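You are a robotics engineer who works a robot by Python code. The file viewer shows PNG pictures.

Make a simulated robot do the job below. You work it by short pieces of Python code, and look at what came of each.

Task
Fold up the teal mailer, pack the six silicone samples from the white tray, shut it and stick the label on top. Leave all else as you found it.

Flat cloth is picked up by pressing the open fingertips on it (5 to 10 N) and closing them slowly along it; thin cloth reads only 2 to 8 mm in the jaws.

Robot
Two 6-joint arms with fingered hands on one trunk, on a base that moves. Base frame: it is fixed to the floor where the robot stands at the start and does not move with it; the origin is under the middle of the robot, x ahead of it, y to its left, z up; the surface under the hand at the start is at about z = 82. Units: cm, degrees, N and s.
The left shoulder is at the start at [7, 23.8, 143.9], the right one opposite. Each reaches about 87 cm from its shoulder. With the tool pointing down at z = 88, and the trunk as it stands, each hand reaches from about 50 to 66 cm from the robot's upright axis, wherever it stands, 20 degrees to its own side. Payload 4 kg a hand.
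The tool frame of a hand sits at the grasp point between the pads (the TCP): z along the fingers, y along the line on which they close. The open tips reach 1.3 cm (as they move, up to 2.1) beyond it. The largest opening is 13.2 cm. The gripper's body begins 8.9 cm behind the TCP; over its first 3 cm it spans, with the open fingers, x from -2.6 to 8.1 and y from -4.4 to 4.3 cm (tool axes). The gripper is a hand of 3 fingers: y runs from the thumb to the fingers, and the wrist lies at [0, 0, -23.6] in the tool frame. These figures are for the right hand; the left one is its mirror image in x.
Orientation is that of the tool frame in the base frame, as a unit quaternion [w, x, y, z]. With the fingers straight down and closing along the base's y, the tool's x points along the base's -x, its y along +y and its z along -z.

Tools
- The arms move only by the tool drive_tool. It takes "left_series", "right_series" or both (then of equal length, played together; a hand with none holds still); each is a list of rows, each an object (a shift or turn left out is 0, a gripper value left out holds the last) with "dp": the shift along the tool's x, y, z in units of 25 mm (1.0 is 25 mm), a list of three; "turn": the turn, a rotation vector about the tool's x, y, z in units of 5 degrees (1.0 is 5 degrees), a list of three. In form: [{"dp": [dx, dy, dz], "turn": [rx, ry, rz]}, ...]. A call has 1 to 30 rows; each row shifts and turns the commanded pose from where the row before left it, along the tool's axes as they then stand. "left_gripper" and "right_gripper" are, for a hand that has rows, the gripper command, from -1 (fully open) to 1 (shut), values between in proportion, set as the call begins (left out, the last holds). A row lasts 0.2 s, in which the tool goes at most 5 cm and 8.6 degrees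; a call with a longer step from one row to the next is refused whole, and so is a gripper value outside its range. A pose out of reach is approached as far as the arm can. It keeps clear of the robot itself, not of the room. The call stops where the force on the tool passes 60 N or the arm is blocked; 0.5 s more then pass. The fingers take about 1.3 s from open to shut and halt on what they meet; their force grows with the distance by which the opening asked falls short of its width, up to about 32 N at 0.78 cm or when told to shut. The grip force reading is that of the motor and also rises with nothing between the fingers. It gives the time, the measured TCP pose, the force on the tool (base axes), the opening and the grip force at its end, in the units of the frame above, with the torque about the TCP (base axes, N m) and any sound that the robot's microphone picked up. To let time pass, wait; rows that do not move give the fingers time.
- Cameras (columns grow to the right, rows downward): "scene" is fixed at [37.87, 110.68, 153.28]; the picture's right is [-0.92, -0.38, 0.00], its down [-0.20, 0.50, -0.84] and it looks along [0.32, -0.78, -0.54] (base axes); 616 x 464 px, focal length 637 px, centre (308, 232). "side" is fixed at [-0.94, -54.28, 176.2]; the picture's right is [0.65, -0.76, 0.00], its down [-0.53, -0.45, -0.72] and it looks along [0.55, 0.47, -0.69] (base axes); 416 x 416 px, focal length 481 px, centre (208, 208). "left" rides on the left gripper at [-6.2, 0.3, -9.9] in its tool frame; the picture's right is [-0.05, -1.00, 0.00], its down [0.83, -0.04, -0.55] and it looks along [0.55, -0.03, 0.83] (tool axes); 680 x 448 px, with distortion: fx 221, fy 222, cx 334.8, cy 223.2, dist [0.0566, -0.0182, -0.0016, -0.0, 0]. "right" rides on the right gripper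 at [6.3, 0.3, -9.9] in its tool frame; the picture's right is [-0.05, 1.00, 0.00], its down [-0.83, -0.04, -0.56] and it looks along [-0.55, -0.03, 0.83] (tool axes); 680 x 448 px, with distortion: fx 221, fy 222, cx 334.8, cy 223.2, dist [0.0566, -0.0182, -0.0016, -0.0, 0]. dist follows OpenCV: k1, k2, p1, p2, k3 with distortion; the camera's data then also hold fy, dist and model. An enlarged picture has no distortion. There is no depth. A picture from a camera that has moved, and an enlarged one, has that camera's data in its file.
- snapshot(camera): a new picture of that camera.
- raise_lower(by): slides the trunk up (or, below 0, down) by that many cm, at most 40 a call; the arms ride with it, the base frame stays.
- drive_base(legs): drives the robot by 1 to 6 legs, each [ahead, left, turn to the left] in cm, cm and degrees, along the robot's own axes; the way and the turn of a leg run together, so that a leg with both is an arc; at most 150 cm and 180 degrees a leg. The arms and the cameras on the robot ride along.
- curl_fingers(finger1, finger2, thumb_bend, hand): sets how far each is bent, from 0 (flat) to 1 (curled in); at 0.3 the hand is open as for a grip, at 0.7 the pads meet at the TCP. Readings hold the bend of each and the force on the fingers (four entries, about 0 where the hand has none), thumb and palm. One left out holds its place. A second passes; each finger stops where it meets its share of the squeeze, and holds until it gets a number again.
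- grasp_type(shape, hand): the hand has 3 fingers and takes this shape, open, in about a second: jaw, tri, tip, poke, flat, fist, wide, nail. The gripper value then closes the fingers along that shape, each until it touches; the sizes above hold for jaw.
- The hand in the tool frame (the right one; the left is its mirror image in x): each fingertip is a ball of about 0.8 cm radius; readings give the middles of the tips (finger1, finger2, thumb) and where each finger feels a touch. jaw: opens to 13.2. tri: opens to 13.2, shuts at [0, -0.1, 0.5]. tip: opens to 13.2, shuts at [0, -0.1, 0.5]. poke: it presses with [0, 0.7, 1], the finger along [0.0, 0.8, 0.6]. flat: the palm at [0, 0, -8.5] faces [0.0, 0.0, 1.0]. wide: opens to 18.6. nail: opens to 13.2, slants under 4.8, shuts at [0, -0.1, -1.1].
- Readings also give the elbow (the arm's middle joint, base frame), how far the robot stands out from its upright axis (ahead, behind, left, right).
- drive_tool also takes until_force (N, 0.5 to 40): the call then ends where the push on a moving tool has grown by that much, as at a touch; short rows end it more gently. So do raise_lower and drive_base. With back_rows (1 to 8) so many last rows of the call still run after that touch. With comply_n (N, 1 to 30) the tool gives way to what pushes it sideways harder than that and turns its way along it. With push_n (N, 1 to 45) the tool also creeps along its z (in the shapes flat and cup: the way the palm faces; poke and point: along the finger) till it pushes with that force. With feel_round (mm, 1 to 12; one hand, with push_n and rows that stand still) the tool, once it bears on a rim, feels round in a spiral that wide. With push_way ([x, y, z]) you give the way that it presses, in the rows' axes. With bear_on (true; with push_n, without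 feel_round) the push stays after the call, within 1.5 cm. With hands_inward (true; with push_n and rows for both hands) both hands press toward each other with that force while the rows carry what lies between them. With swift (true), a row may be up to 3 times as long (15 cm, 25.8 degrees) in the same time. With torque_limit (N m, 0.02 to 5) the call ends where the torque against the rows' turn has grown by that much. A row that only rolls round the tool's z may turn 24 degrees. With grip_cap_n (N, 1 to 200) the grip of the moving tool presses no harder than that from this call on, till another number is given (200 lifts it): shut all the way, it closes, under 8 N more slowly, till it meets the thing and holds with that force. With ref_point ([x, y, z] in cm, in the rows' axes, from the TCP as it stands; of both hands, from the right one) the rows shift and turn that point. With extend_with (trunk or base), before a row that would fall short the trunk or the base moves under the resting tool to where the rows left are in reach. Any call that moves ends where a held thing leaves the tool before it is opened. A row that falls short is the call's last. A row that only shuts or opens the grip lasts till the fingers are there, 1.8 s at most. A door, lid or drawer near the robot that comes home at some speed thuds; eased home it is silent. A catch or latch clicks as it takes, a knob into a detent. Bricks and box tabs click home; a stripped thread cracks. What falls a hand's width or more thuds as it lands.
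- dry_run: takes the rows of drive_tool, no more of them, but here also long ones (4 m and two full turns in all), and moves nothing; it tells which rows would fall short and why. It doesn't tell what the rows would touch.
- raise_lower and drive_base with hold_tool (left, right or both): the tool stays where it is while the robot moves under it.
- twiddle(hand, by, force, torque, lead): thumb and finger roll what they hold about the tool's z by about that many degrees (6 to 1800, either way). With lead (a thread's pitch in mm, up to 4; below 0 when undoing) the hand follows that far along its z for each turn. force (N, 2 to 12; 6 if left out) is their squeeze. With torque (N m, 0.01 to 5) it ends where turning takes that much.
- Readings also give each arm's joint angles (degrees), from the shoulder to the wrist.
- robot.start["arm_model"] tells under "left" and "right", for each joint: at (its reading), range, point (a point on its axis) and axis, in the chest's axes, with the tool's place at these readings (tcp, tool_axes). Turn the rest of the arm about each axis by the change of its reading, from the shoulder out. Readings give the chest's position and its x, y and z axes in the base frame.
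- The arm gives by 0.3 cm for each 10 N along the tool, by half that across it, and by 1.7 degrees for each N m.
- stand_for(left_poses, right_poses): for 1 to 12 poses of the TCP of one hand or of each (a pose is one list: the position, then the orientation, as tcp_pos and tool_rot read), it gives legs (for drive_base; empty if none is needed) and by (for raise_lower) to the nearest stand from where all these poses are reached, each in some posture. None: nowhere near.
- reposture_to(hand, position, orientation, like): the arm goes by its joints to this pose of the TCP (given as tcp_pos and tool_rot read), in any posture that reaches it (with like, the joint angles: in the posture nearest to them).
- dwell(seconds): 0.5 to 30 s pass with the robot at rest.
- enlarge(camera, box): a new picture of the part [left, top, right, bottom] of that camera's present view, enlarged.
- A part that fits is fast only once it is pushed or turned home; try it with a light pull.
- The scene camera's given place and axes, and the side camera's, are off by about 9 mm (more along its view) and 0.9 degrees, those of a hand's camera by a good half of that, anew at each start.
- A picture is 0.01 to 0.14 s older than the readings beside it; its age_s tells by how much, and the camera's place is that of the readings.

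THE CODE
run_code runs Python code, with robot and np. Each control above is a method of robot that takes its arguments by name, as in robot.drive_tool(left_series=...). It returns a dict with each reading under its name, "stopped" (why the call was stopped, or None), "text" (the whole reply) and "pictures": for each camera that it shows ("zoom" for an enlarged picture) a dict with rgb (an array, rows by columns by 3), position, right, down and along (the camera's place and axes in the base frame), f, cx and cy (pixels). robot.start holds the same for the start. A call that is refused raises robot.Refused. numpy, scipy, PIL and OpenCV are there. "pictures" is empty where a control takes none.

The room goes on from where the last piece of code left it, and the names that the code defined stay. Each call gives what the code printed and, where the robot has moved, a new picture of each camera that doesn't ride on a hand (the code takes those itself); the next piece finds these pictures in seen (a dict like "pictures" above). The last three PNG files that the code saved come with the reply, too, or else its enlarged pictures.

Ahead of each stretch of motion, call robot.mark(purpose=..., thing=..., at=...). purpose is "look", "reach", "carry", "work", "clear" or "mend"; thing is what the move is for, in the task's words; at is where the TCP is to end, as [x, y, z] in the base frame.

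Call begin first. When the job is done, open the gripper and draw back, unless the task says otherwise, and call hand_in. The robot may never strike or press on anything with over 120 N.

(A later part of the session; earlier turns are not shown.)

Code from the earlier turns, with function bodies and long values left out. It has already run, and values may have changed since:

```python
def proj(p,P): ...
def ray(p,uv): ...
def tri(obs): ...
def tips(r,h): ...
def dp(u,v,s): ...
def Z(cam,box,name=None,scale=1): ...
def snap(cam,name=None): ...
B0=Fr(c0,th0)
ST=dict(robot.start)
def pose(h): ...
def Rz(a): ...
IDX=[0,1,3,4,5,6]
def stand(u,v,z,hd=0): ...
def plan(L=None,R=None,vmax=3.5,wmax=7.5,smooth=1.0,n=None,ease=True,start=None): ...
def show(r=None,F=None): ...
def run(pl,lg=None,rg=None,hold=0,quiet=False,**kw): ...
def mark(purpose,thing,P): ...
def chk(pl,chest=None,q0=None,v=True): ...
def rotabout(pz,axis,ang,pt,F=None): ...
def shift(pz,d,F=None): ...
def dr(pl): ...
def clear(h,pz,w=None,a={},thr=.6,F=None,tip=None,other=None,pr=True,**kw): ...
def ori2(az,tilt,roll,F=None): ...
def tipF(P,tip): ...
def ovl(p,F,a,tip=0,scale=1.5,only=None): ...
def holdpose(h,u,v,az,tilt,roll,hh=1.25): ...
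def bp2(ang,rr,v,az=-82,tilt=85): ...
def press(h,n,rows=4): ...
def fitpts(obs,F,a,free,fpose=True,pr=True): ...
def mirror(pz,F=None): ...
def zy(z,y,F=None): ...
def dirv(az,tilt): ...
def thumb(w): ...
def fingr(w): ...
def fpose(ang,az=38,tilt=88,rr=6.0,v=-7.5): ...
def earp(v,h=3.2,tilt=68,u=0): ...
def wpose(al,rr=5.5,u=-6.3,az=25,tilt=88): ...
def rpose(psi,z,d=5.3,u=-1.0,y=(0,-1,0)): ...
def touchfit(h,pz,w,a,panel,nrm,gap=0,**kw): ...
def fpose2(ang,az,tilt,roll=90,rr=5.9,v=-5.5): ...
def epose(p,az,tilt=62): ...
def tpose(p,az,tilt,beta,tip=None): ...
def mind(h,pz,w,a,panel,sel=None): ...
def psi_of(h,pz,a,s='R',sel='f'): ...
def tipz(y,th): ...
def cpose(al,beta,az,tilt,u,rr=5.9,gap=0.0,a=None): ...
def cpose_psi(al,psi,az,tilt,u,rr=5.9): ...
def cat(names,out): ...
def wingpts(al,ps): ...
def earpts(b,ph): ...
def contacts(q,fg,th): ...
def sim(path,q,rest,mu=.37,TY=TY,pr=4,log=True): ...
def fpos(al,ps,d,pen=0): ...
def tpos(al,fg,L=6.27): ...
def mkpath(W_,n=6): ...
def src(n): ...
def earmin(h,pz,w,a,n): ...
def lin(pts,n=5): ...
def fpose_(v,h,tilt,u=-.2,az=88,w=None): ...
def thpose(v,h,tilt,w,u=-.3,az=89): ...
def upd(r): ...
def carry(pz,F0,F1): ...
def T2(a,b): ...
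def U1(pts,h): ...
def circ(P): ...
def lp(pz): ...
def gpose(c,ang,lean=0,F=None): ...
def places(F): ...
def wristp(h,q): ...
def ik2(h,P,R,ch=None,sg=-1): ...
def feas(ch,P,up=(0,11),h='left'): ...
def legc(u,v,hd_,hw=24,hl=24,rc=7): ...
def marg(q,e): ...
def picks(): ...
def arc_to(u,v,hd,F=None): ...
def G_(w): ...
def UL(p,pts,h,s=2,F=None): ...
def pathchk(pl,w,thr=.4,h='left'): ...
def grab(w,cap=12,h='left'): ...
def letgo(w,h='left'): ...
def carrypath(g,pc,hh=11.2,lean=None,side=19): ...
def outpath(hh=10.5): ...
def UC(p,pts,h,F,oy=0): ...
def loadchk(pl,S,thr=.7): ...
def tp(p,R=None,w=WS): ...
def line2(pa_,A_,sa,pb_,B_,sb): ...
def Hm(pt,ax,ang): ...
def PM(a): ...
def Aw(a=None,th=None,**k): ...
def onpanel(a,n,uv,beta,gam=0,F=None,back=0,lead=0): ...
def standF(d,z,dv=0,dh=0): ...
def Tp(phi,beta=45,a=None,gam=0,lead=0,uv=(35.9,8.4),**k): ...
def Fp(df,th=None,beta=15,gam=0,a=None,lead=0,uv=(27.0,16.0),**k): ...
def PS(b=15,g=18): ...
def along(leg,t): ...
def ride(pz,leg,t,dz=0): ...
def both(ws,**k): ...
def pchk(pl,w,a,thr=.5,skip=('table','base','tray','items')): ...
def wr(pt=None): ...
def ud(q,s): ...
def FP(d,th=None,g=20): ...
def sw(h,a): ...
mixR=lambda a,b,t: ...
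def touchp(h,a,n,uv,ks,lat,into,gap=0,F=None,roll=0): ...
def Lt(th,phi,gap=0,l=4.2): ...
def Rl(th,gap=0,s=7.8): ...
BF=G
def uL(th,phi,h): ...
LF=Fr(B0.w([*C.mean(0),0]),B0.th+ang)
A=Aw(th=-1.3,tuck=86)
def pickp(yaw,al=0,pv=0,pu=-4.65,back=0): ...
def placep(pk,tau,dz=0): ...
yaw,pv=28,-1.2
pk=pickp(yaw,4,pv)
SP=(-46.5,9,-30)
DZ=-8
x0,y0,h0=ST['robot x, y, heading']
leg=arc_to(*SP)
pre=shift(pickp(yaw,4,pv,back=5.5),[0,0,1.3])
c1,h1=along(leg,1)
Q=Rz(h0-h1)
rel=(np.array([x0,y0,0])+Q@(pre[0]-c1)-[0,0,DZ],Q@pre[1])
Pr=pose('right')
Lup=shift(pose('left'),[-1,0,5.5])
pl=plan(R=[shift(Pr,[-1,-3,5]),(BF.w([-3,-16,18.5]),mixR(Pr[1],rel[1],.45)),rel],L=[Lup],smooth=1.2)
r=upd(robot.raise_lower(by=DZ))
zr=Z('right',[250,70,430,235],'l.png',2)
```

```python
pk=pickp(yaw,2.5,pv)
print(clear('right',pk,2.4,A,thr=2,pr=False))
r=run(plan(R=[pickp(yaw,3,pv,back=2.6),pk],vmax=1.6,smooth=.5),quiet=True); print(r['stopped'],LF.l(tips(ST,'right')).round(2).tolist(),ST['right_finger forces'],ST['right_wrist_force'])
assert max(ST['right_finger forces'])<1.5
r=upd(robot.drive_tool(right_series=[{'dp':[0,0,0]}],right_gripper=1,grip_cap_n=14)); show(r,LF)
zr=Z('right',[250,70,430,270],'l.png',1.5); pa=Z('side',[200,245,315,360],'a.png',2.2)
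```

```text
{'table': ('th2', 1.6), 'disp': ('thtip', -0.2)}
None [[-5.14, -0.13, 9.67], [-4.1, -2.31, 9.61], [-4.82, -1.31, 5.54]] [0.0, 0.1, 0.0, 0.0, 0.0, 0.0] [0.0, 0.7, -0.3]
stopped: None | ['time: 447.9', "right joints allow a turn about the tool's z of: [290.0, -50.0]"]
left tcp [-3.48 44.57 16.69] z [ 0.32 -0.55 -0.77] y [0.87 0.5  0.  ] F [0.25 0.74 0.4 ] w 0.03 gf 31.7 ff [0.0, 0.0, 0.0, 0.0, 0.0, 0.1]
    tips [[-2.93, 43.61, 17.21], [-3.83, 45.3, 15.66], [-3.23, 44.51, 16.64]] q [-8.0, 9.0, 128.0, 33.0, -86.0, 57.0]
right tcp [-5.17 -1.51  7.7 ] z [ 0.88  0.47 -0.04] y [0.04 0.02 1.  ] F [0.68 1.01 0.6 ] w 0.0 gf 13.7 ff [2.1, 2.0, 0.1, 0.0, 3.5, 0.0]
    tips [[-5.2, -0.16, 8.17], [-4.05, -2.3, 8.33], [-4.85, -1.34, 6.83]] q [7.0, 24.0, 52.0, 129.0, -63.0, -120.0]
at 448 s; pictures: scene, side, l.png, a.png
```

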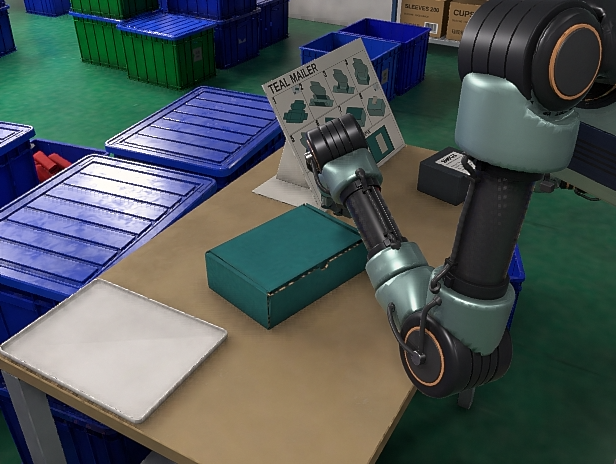

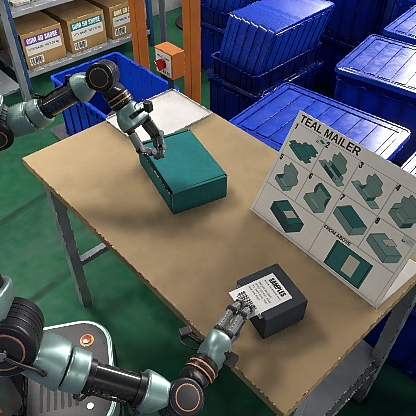

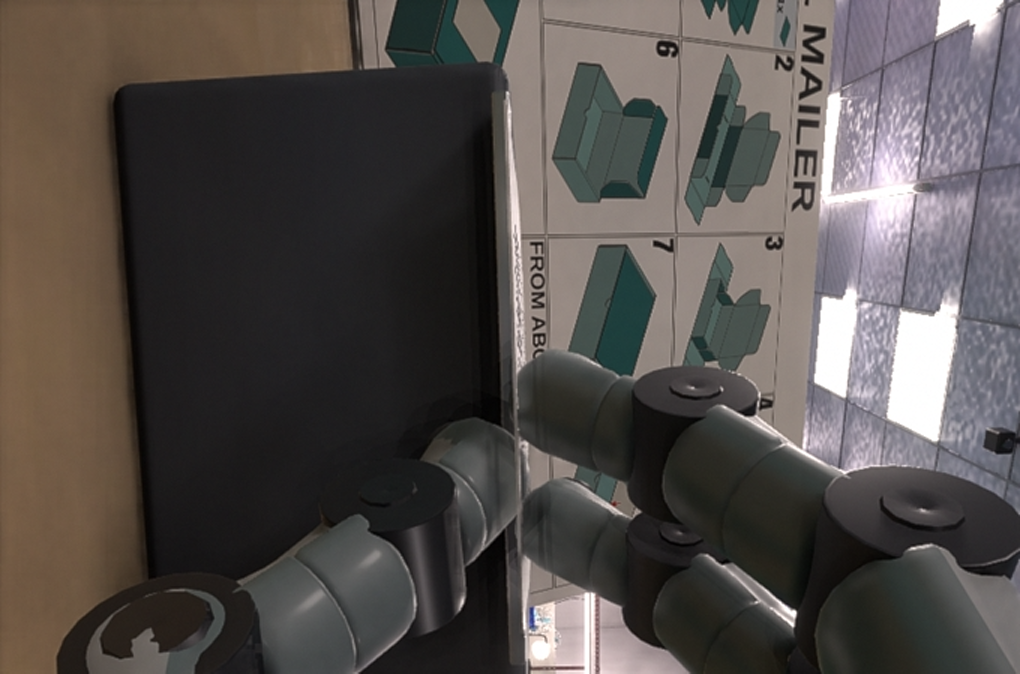

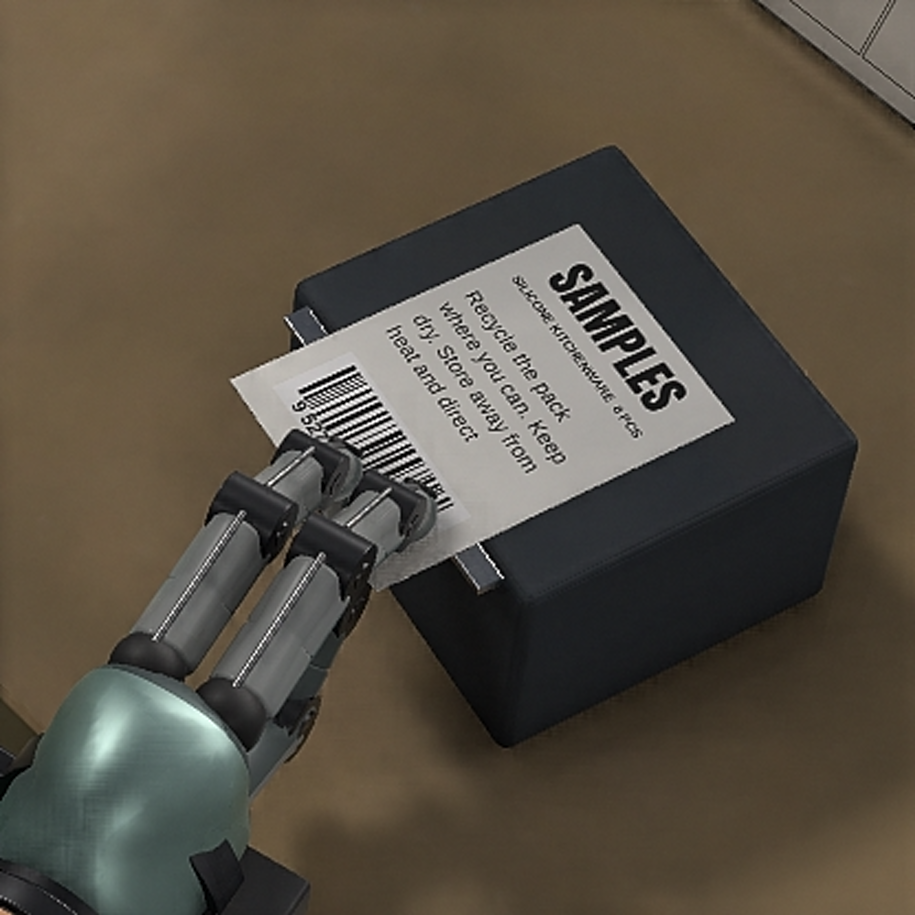

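```python
mark('carry','label',placep(pk,23)[0])
r=upd(robot.drive_tool(right_series=[{'dp':[0,0,0]}],right_gripper=1,grip_cap_n=200)); print(ST['right_finger forces'])
PK=pose('right')
r=run(plan(R=[shift(PK,[-1.2,0,1.3],LF)],vmax=.6),quiet=True,until_force=8); show(r,LF)
zr=Z('right',[250,70,430,270],'l.png',1.5); pa=Z('side',[200,245,315,360],'a.png',2.2); pb=Z('scene',[405,135,525,225],'b.png',1.3)
```

```text
[16.8, 13.6, 0.0, 0.0, 28.7, 0.0]
stopped: None | ['time: 450.7', "right joints allow a turn about the tool's z of: [290.0, -50.0]"]
left tcp [-3.46 44.6  16.68] z [ 0.32 -0.55 -0.77] y [0.87 0.5  0.  ] F [ 0.87  1.08 -0.6 ] w 0.03 gf 32.2 ff [0.0, 0.0, 0.0, 0.0, 0.0, 0.0]
    tips [[-2.91, 43.64, 17.2], [-3.81, 45.33, 15.65], [-3.2, 44.54, 16.63]] q [-8.0, 9.0, 128.0, 33.0, -86.0, 57.0]
right tcp [-6.13 -1.5   9.04] z [ 0.88  0.47 -0.03] y [0.03 0.01 1.  ] F [ 2.28 -1.48  3.3 ] w 0.0 gf 32.6 ff [11.4, 15.9, 0.0, 0.0, 31.4, 0.0]
    tips [[-6.49, -0.26, 9.07], [-5.12, -2.34, 9.3], [-5.94, -1.35, 8.68]] q [3.0, 25.0, 59.0, 131.0, -60.0, -117.0]
at 452 s; pictures: scene, side, l.png, a.png, b.png
```

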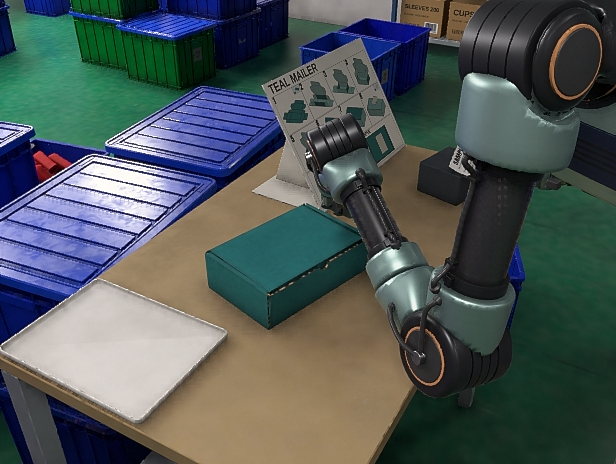

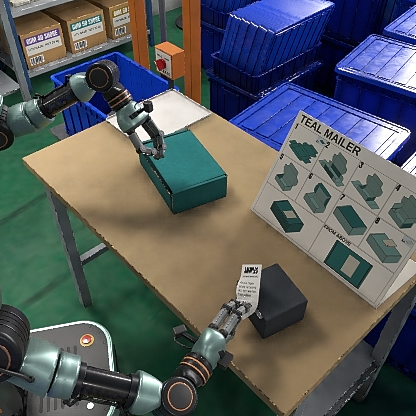

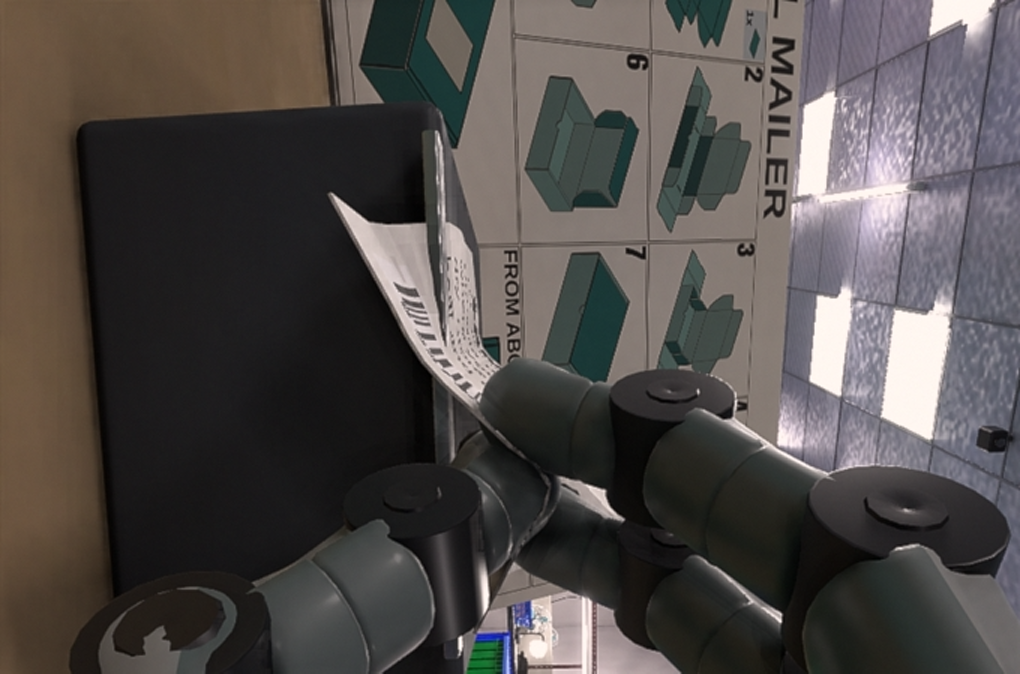

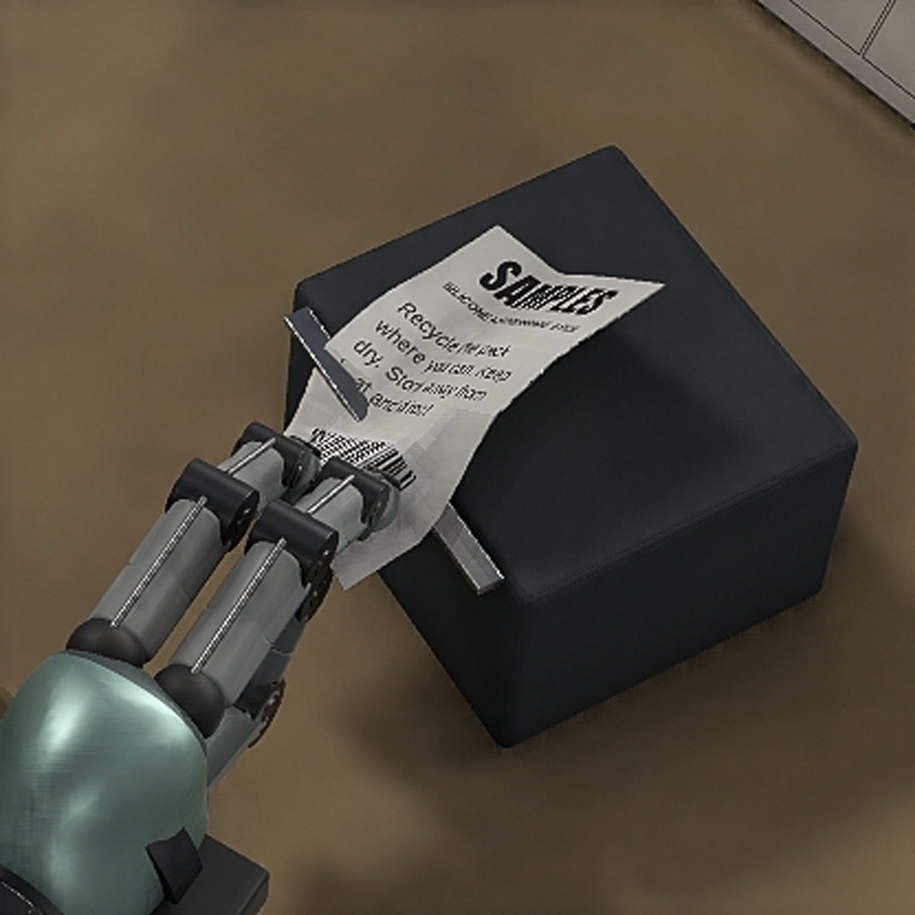

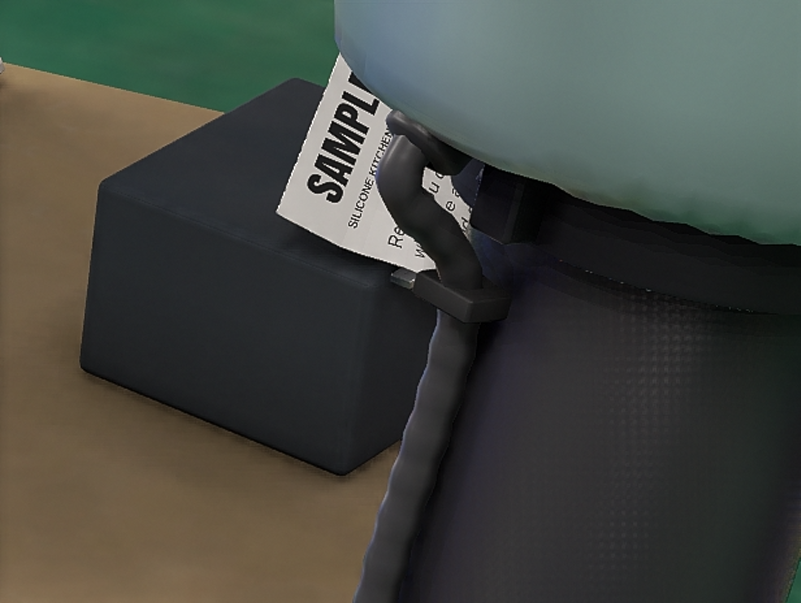

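```python
r=run(plan(R=[shift(pose('right'),[-1.0,0,2.0],LF)],vmax=.7),rg=1,grip_cap_n=5,hold=2,quiet=True); show(r,LF)
zr=Z('right',[230,50,450,300],'l.png',1.5); pa=Z('side',[200,235,315,350],'a.png',2.2); pb=Z('scene',[405,125,525,215],'b.png',1.3)
```

```text
stopped: None | ['time: 455.6', "right joints allow a turn about the tool's z of: [280.0, -50.0]"]
left tcp [-3.46 44.57 16.69] z [ 0.32 -0.55 -0.77] y [0.87 0.5  0.  ] F [ 0.4  0.9 -1.2] w 0.03 gf 32.4 ff [0.0, 0.0, 0.0, 0.0, 0.0, 0.0]
    tips [[-2.91, 43.62, 17.21], [-3.81, 45.31, 15.66], [-3.21, 44.52, 16.64]] q [-8.0, 9.0, 128.0, 33.0, -86.0, 57.0]
right tcp [-7.19 -1.53 10.86] z [ 0.88  0.47 -0.04] y [0.03 0.02 1.  ] F [-0.15 -0.17  0.  ] w 0.0 gf 5.4 ff [1.2, 2.4, 0.0, 0.0, 5.3, 0.0]
    tips [[-7.3, -0.26, 11.13], [-6.27, -2.32, 11.0], [-6.91, -1.41, 10.25]] q [-1.0, 28.0, 66.0, 132.0, -57.0, -114.0]
at 457 s; pictures: scene, side, l.png, a.png, b.png
```

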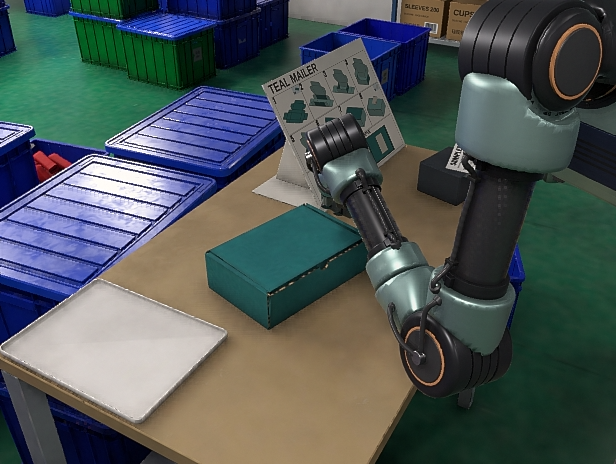

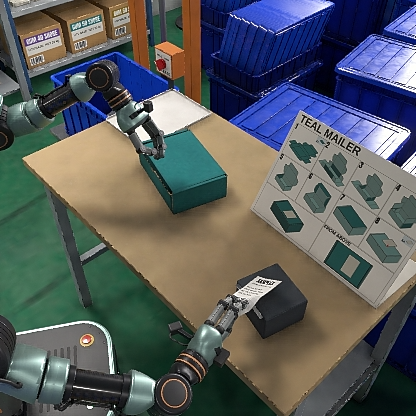

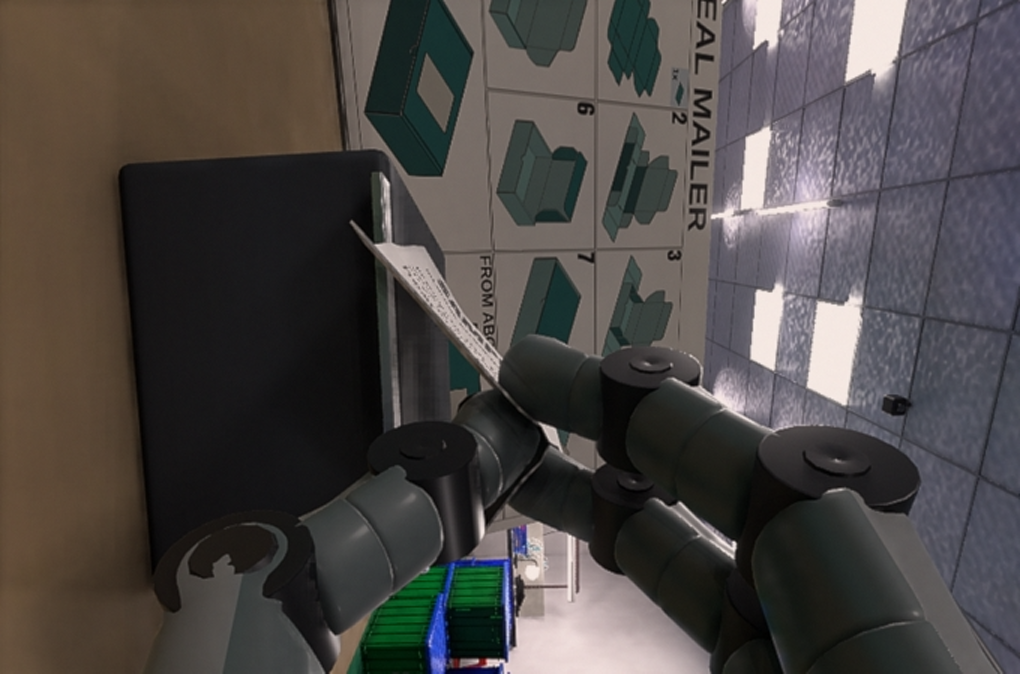

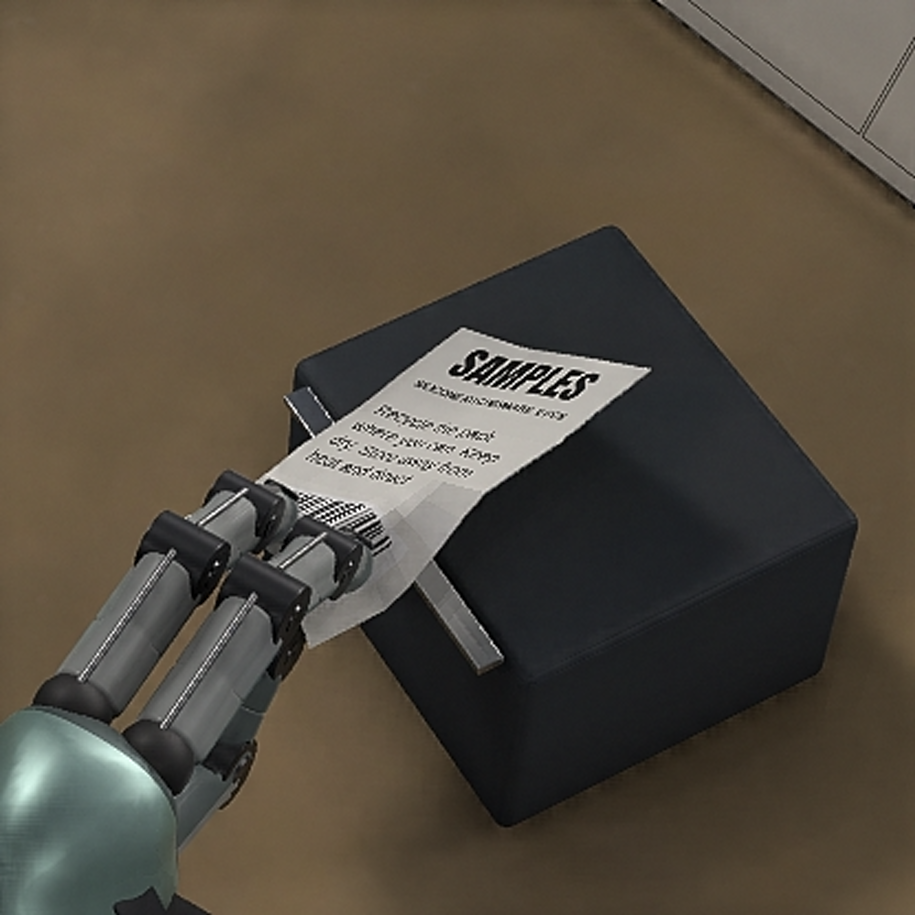

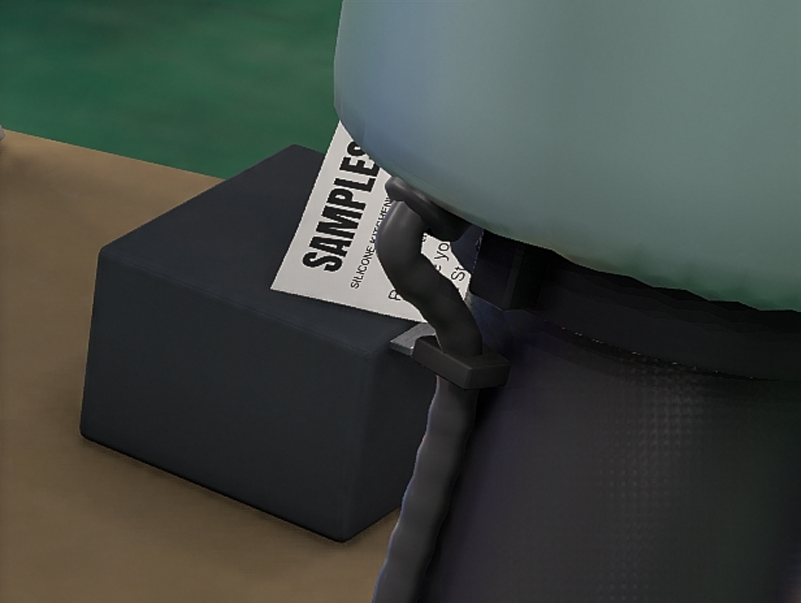

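```python
SQ=(-47.5,19,1)
x0,y0,h0=ST['robot x, y, heading']; leg=arc_to(*SQ); print(leg)
c1,h1=along(leg,1); Q=Rz(h0-h1)
pkr=rotabout(PK,[1,0,0],38,[-4.65,-1.2,7.55],LF)
fin=shift(placep(pkr,14),[-1,0,6.5]); q,e=ik2('right',*placep(pkr,23),stand(SQ[0],SQ[1],136.1,SQ[2])); print(marg(q,e),q[IDX].round(),clear('right',placep(pkr,23),0,A,thr=2,pr=False))
rel=(np.array([x0,y0,0])+Q@(fin[0]-c1),Q@fin[1]); print(BF.l(fin[0]),LF.l(rel[0]))
Pr=pose('right')
pl=plan(R=[(shift(Pr,[-.5,.5,4.5],LF)[0],mixR(Pr[1],rel[1],.2)),rel],vmax=2.2,wmax=6,smooth=1); chk(pl); pchk(pl,0,A,thr=1.5,skip=())
mark('carry','label',placep(pkr,23)[0])
r=run(pl,quiet=True); show(r,LF)
zr=snap('right','l.png'); pa=Z('side',[170,205,300,335],'a.png',2.2); pb=Z('scene',[385,95,525,200],'b.png',1.5)
```

```text
[-3.648682151403408, 9.622659208765587, 30.74438361040105]
4.5333013004531 [-18.  -4.  97. 118.  -9. -80.] {'f': ('th2', 0.2), 'lid': ('th2', 1.1), 'tuck': ('th2', 1.0)}
[-5.51 -3.6  16.64] [-6.23 10.03 16.64]
right rows 11 bad [] rollmargin 2.1 maxstep 7 end [ -22.   -6.  103.  139.  -14. -105.] min [ -22.   -6.   69.  133.  -55. -112.] max [  -2.   29.  103.  141.  -14. -103.]
stopped: None | ['time: 459.2', "right joints allow a turn about the tool's z of: [280.0, -60.0]"]
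left tcp [-3.42 44.65 16.67] z [ 0.32 -0.55 -0.77] y [0.87 0.5  0.  ] F [-0.22  0.02  0.7 ] w 0.03 gf 31.7 ff [0.1, 0.0, 0.0, 0.1, 0.0, 0.0]
    tips [[-2.87, 43.7, 17.19], [-3.78, 45.39, 15.64], [-3.17, 44.6, 16.62]] q [-8.0, 9.0, 128.0, 33.0, -86.0, 57.0]
right tcp [-6.33 10.21 16.42] z [ 0.99 -0.16  0.04] y [-0.13 -0.63  0.77] F [-0.68  0.38  0.7 ] w 0.0 gf 4.6 ff [1.1, 1.7, 0.0, 0.0, 4.1, 0.0]
    tips [[-5.76, 10.84, 17.41], [-6.17, 9.1, 15.95], [-5.93, 10.51, 15.95]] q [-22.0, -6.0, 103.0, 140.0, -14.0, -106.0]
at 460 s; pictures: scene, side, l.png, a.png, b.png
```

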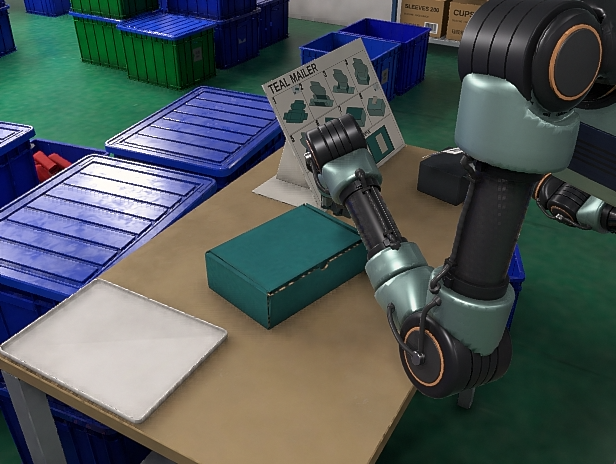

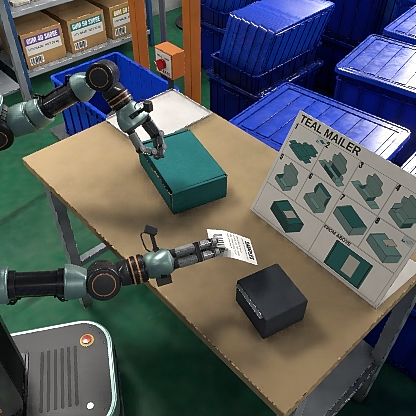

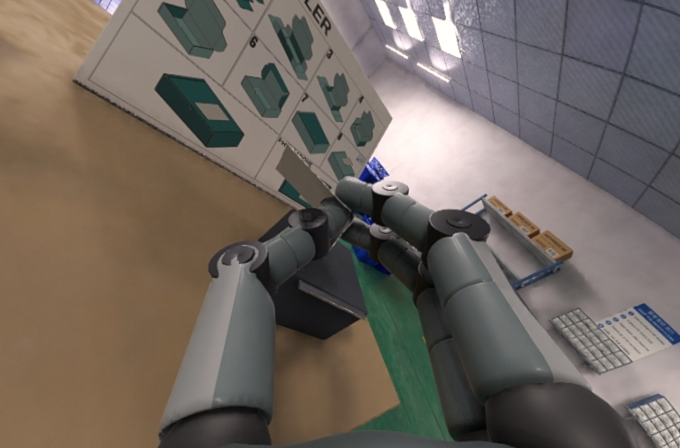

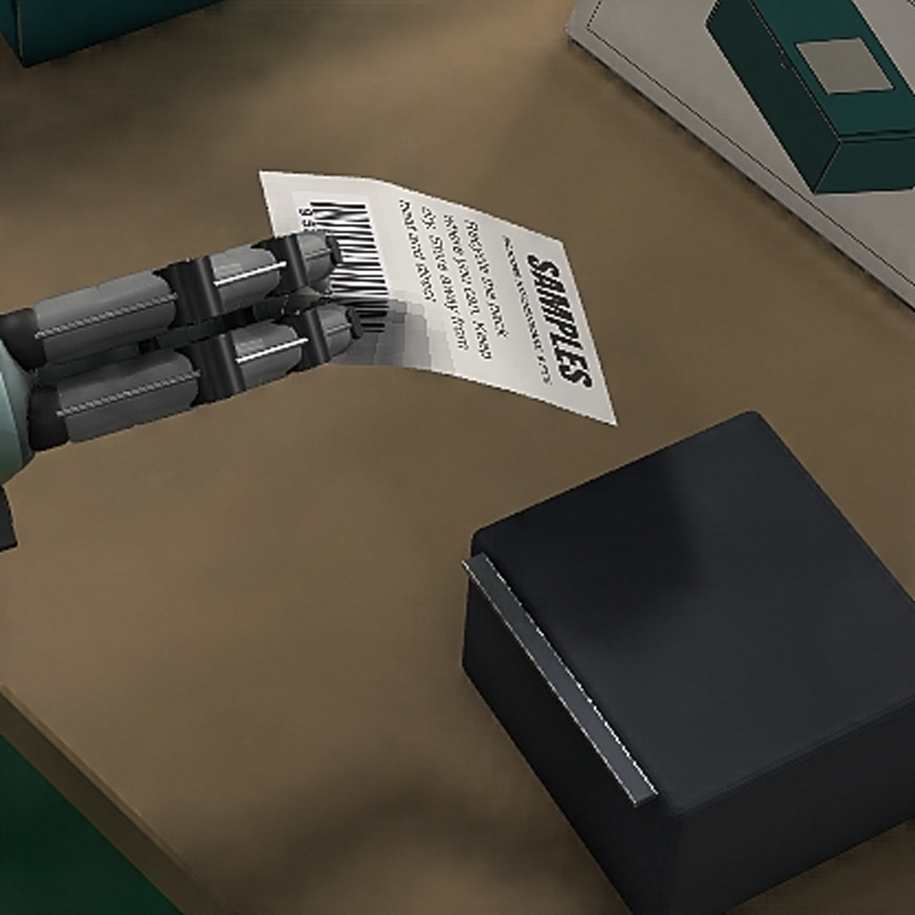

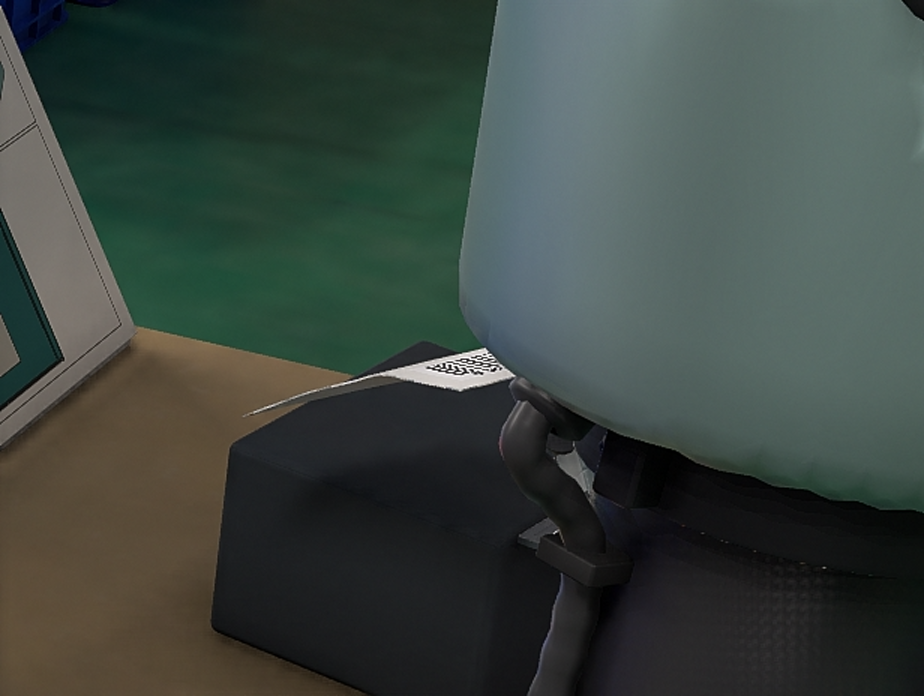

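```python
for n,a,b in[('nearL',(259,171),(460,391)),('bendL',(385,181),(384,376)),('farL',(562,241),(243,416))]:
    X,e=tri([(pa,dp(*a,2.2)),(pb,dp(*b,1.5))]); print(n,LF.l(X).round(2),np.round(e,1).tolist(),proj(zr,X).round())
    if n=='farL': XfL=X
# far right corner: on the side camera's ray, 7.62 from far left
o=np.array(pa['position']); d=ray(pa,np.array([dp(617,426,2.2)]))[0]; d/=np.linalg.norm(d); b=d@(o-XfL); c=(o-XfL)@(o-XfL)-7.62**2
for t in(-b-np.sqrt(b*b-c),-b+np.sqrt(b*b-c)): print(LF.l(o+t*d).round(2),proj(zr,o+t*d).round(),ud(proj(pb,o+t*d),1.5).round())
z2=Z('right',[250,120,400,260],'l.png',1.6)
```

```text
nearL [-5.14 14.97 17.02] [[0.1, -0.1], [0.5, 0.1]] [278. 137.]
bendL [-1.53 13.52 15.93] [[-1.3, 1.5], [-1.9, -2.1]] [288. 147.]
farL [ 4.33 11.77 11.88] [[-0.2, 0.2], [0.0, -0.3]] [275. 168.]
[ 1.83  4.58 11.7 ] [330. 226.] [431. 375.]
[5.31 8.99 4.86] [256. 222.] [245. 569.]
at 462 s; pictures: l.png
```

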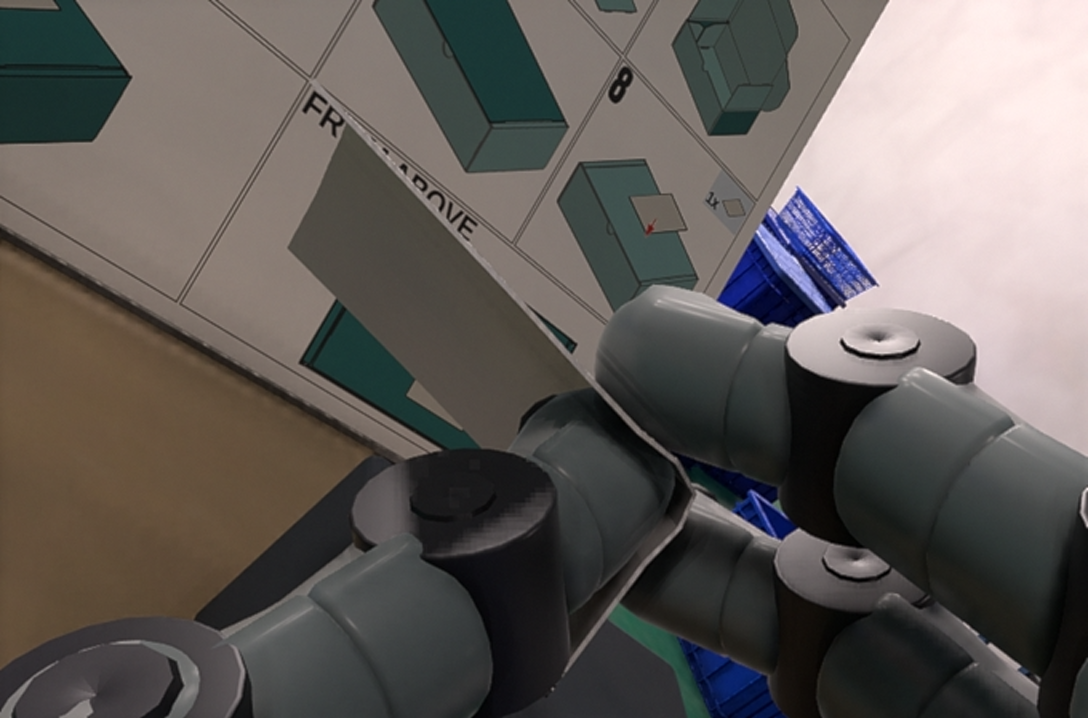

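```python
PH=pose('right'); fL=LF.w([4.33,11.77,11.88]); fR=LF.w([1.83,4.58,11.70]); em=(fL+fR)/2; ev=(fL-fR)/np.linalg.norm(fL-fR); eu=np.cross(ev,[0,0,1.]); eu/=np.linalg.norm(eu); Re=np.c_[eu,ev,np.cross(eu,ev)]
pin=PH[0]+PH[1]@[.6,0,.45]; print('pinch in edge frame',Re.T@(pin-em),'hand z',Re.T@PH[1][:,2])
EDGE=np.array([5.95,-2.0,7.72])
P_0=(BF.w(EDGE)+BF.R@Re.T@(PH[0]-em),BF.R@Re.T@PH[1])
def pinch(p): return BF.l(p[0]+p[1]@[.6,0,.45])
def lay(pitch,H,hor=None):
    p=rotabout(P_0,[0,1,0],pitch,EDGE); c=pinch(p); L=np.hypot(*(pinch(P_0)-EDGE)[[0,2]])
    hor=np.sqrt(L*L-H*H) if hor is None else hor
    return shift(p,[EDGE[0]-hor-c[0],0,EDGE[2]+H-c[2]])
for pitch in(5,10,15,20,25,30,35):
    p=rotabout(P_0,[0,1,0],pitch,EDGE); H0=pinch(p)[2]-EDGE[2]
    Hs=[H for H in np.arange(2,7,.1) if not clear('right',lay(pitch,H),1.2,A,thr=.4,pr=False)]
    print(pitch,'touch H',H0.round(1),'min H',np.round(min(Hs),1),'wrist',BF.l(p[0]-23.6*p[1][:,2]).round())
PP=[shift(lay(10,6.1),[0,0,4]),lay(10,6.1),lay(25,3.6),shift(lay(25,3.6),[-4,0,1.5])]
res=[]
for u in(-45,-48,-51):
  for v in(16,19,22,25):
    for hd in(0,4,8,12,16):
        ch=stand(u,v,136.1,hd); m=min(marg(*ik2('right',*p,ch)) for p in PP); lc=legc(u,v,hd,23,23.5,8)
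        if m>3 and lc>4: res.append((hd,v,u,round(m,1),round(lc,1)))
print(sorted(res)[:14])
```

```text
pinch in edge frame [-9.21 -0.52  5.05] hand z [0.98 0.17 0.04]
5 touch H 5.8 min H 5.3 wrist [-26.  -7.  14.]
10 touch H 6.6 min H 4.9 wrist [-26.  -7.  17.]
15 touch H 7.3 min H 4.3 wrist [-25.  -7.  20.]
20 touch H 7.9 min H 3.7 wrist [-24.  -7.  22.]
25 touch H 8.5 min H 3.1 wrist [-22.  -7.  25.]
30 touch H 9.0 min H 2.7 wrist [-21.  -7.  27.]
35 touch H 9.4 min H 2.2 wrist [-19.  -7.  30.]
[(4, 25, -51, np.float64(4.6), np.float64(10.9)), (8, 25, -51, np.float64(9.3), np.float64(11.7)), (8, 25, -48, np.float64(7.3), np.float64(8.7)), (8, 25, -45, np.float64(5.0), np.float64(5.8)), (12, 22, -51, np.float64(6.1), np.float64(12.9)), (12, 22, -48, np.float64(3.2), np.float64(10.0)), (12, 25, -51, np.float64(12.3), np.float64(12.3)), (12, 25, -48, np.float64(10.7), np.float64(9.3)), (12, 25, -45, np.float64(9.3), np.float64(6.4)), (16, 22, -51, np.float64(10.9), np.float64(13.5)), (16, 22, -48, np.float64(7.7), np.float64(10.6)), (16, 22, -45, np.float64(4.8), np.float64(7.8)), (16, 25, -51, np.float64(11.4), np.float64(12.7)), (16, 25, -48, np.float64(9.9), np.float64(9.8))]
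at 462 s; pictures: none, as the robot has not moved
```

```python
SQ=(-49,25,10)
x0,y0,h0=ST['robot x, y, heading']; leg=arc_to(*SQ); print(leg)
for t in np.linspace(0,1,9):
    c,hd=along(leg,t); b=B0.l(c); L=ride(pose('left'),leg,t,0); Rr=ride(PH,leg,t,0); E=ride((em,np.eye(3)),leg,t,0)[0]
    print(b[:2].round(1),round(hd-B0.th),'leg',round(legc(b[0],b[1],hd-B0.th,23,23.5,8),1),'L',B0.l(L[0]).round(0),'edge',BF.l(E).round(1),clear('left',L,0,A,thr=3,pr=False),clear('right',Rr,0,A,thr=2.5,pr=False))
```

```text
[-5.463366076294795, 15.728604333508716, 39.74438361040105]
[-46.4   8.9] -30 leg 17.9 L [ 1.  0. 17.] edge [ -1.4 -42.4  11.8] {} {}
[-46.1  11. ] -25 leg 14.9 L [ 2.  6. 17.] edge [  0.9 -35.4  11.8] {} {}
[-46.  13.] -20 leg 11.7 L [ 2. 13. 17.] edge [  2.6 -28.2  11.8] {} {}
[-46.   15.1] -15 leg 8.9 L [ 2. 19. 17.] edge [  3.6 -21.   11.8] {} {}
[-46.3  17.2] -10 leg 7.0 L [ 1. 25. 17.] edge [  4.  -13.6  11.8] {} {}
[-46.7  19.2] -5 leg 6.1 L [-0. 31. 17.] edge [ 3.8 -6.3 11.8] {} {}
[-47.3  21.2] 0 leg 6.7 L [-2. 37. 17.] edge [ 2.9  1.  11.8] {} {}
[-48.1  23.1] 5 leg 8.4 L [-4. 43. 17.] edge [ 1.4  8.2 11.8] {} {}
[-49.  25.] 10 leg 10.0 L [-7. 48. 17.] edge [-0.7 15.2 11.8] {} {}
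at 462 s; pictures: none, as the robot has not moved
```

```python
t=.68
mark('carry','label',lay(25,3.6)[0])
r=upd(robot.drive_base(legs=[[leg[0]*t,leg[1]*t,leg[2]*t]])); print(r['stopped'],BF.l(pose('right')[0]))
leg2=arc_to(*SQ); print(leg2)
r=upd(robot.drive_base(legs=[leg2],hold_tool='right')); show(r)
print(B0.l(np.r_[ST['robot x, y, heading'][:2],82]),ST['robot x, y, heading'][2]-B0.th)
zr=Z('right',[200,60,450,330],'l.png',1.5); pa=Z('side',[125,105,240,220],'a.png',2.2); pb=Z('scene',[195,160,395,335],'b.png',2)
```

```text
None [-5.82 -6.45 16.52]
[-1.7710236323339403, 5.510400039118712, 12.744383610401051]
  !! new key cut short leg 1
stopped: None | ['time: 465.6', 'cut short: leg 1']
left tcp [-21.74  28.12  16.6 ] z [ 0.56 -0.3  -0.77] y [0.48 0.88 0.  ] F [-0.39  0.16 -0.1 ] w 0.03 gf 31.8 ff [0.1, 0.0, 0.0, 0.0, 0.0, 0.0]
    tips [[-20.77, 27.6, 17.12], [-22.42, 28.56, 15.57], [-21.49, 28.21, 16.55]] q [-8.0, 9.0, 128.0, 33.0, -86.0, 57.0]
right tcp [-5.86 -6.5  16.66] z [0.94 0.33 0.04] y [ 0.18 -0.62  0.77] F [0.55 0.23 0.2 ] w 0.0 gf 5.0 ff [1.1, 1.7, 0.0, 0.1, 4.0, 0.0]
    tips [[-5.66, -5.67, 17.65], [-5.01, -7.35, 16.17], [-5.65, -6.04, 16.19]] q [-24.0, -0.0, 104.0, 161.0, -12.0, -122.0]
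[-47.41  20.95   0.  ] 0.055616389598948324
at 467 s; pictures: scene, side, l.png, a.png, b.png
```

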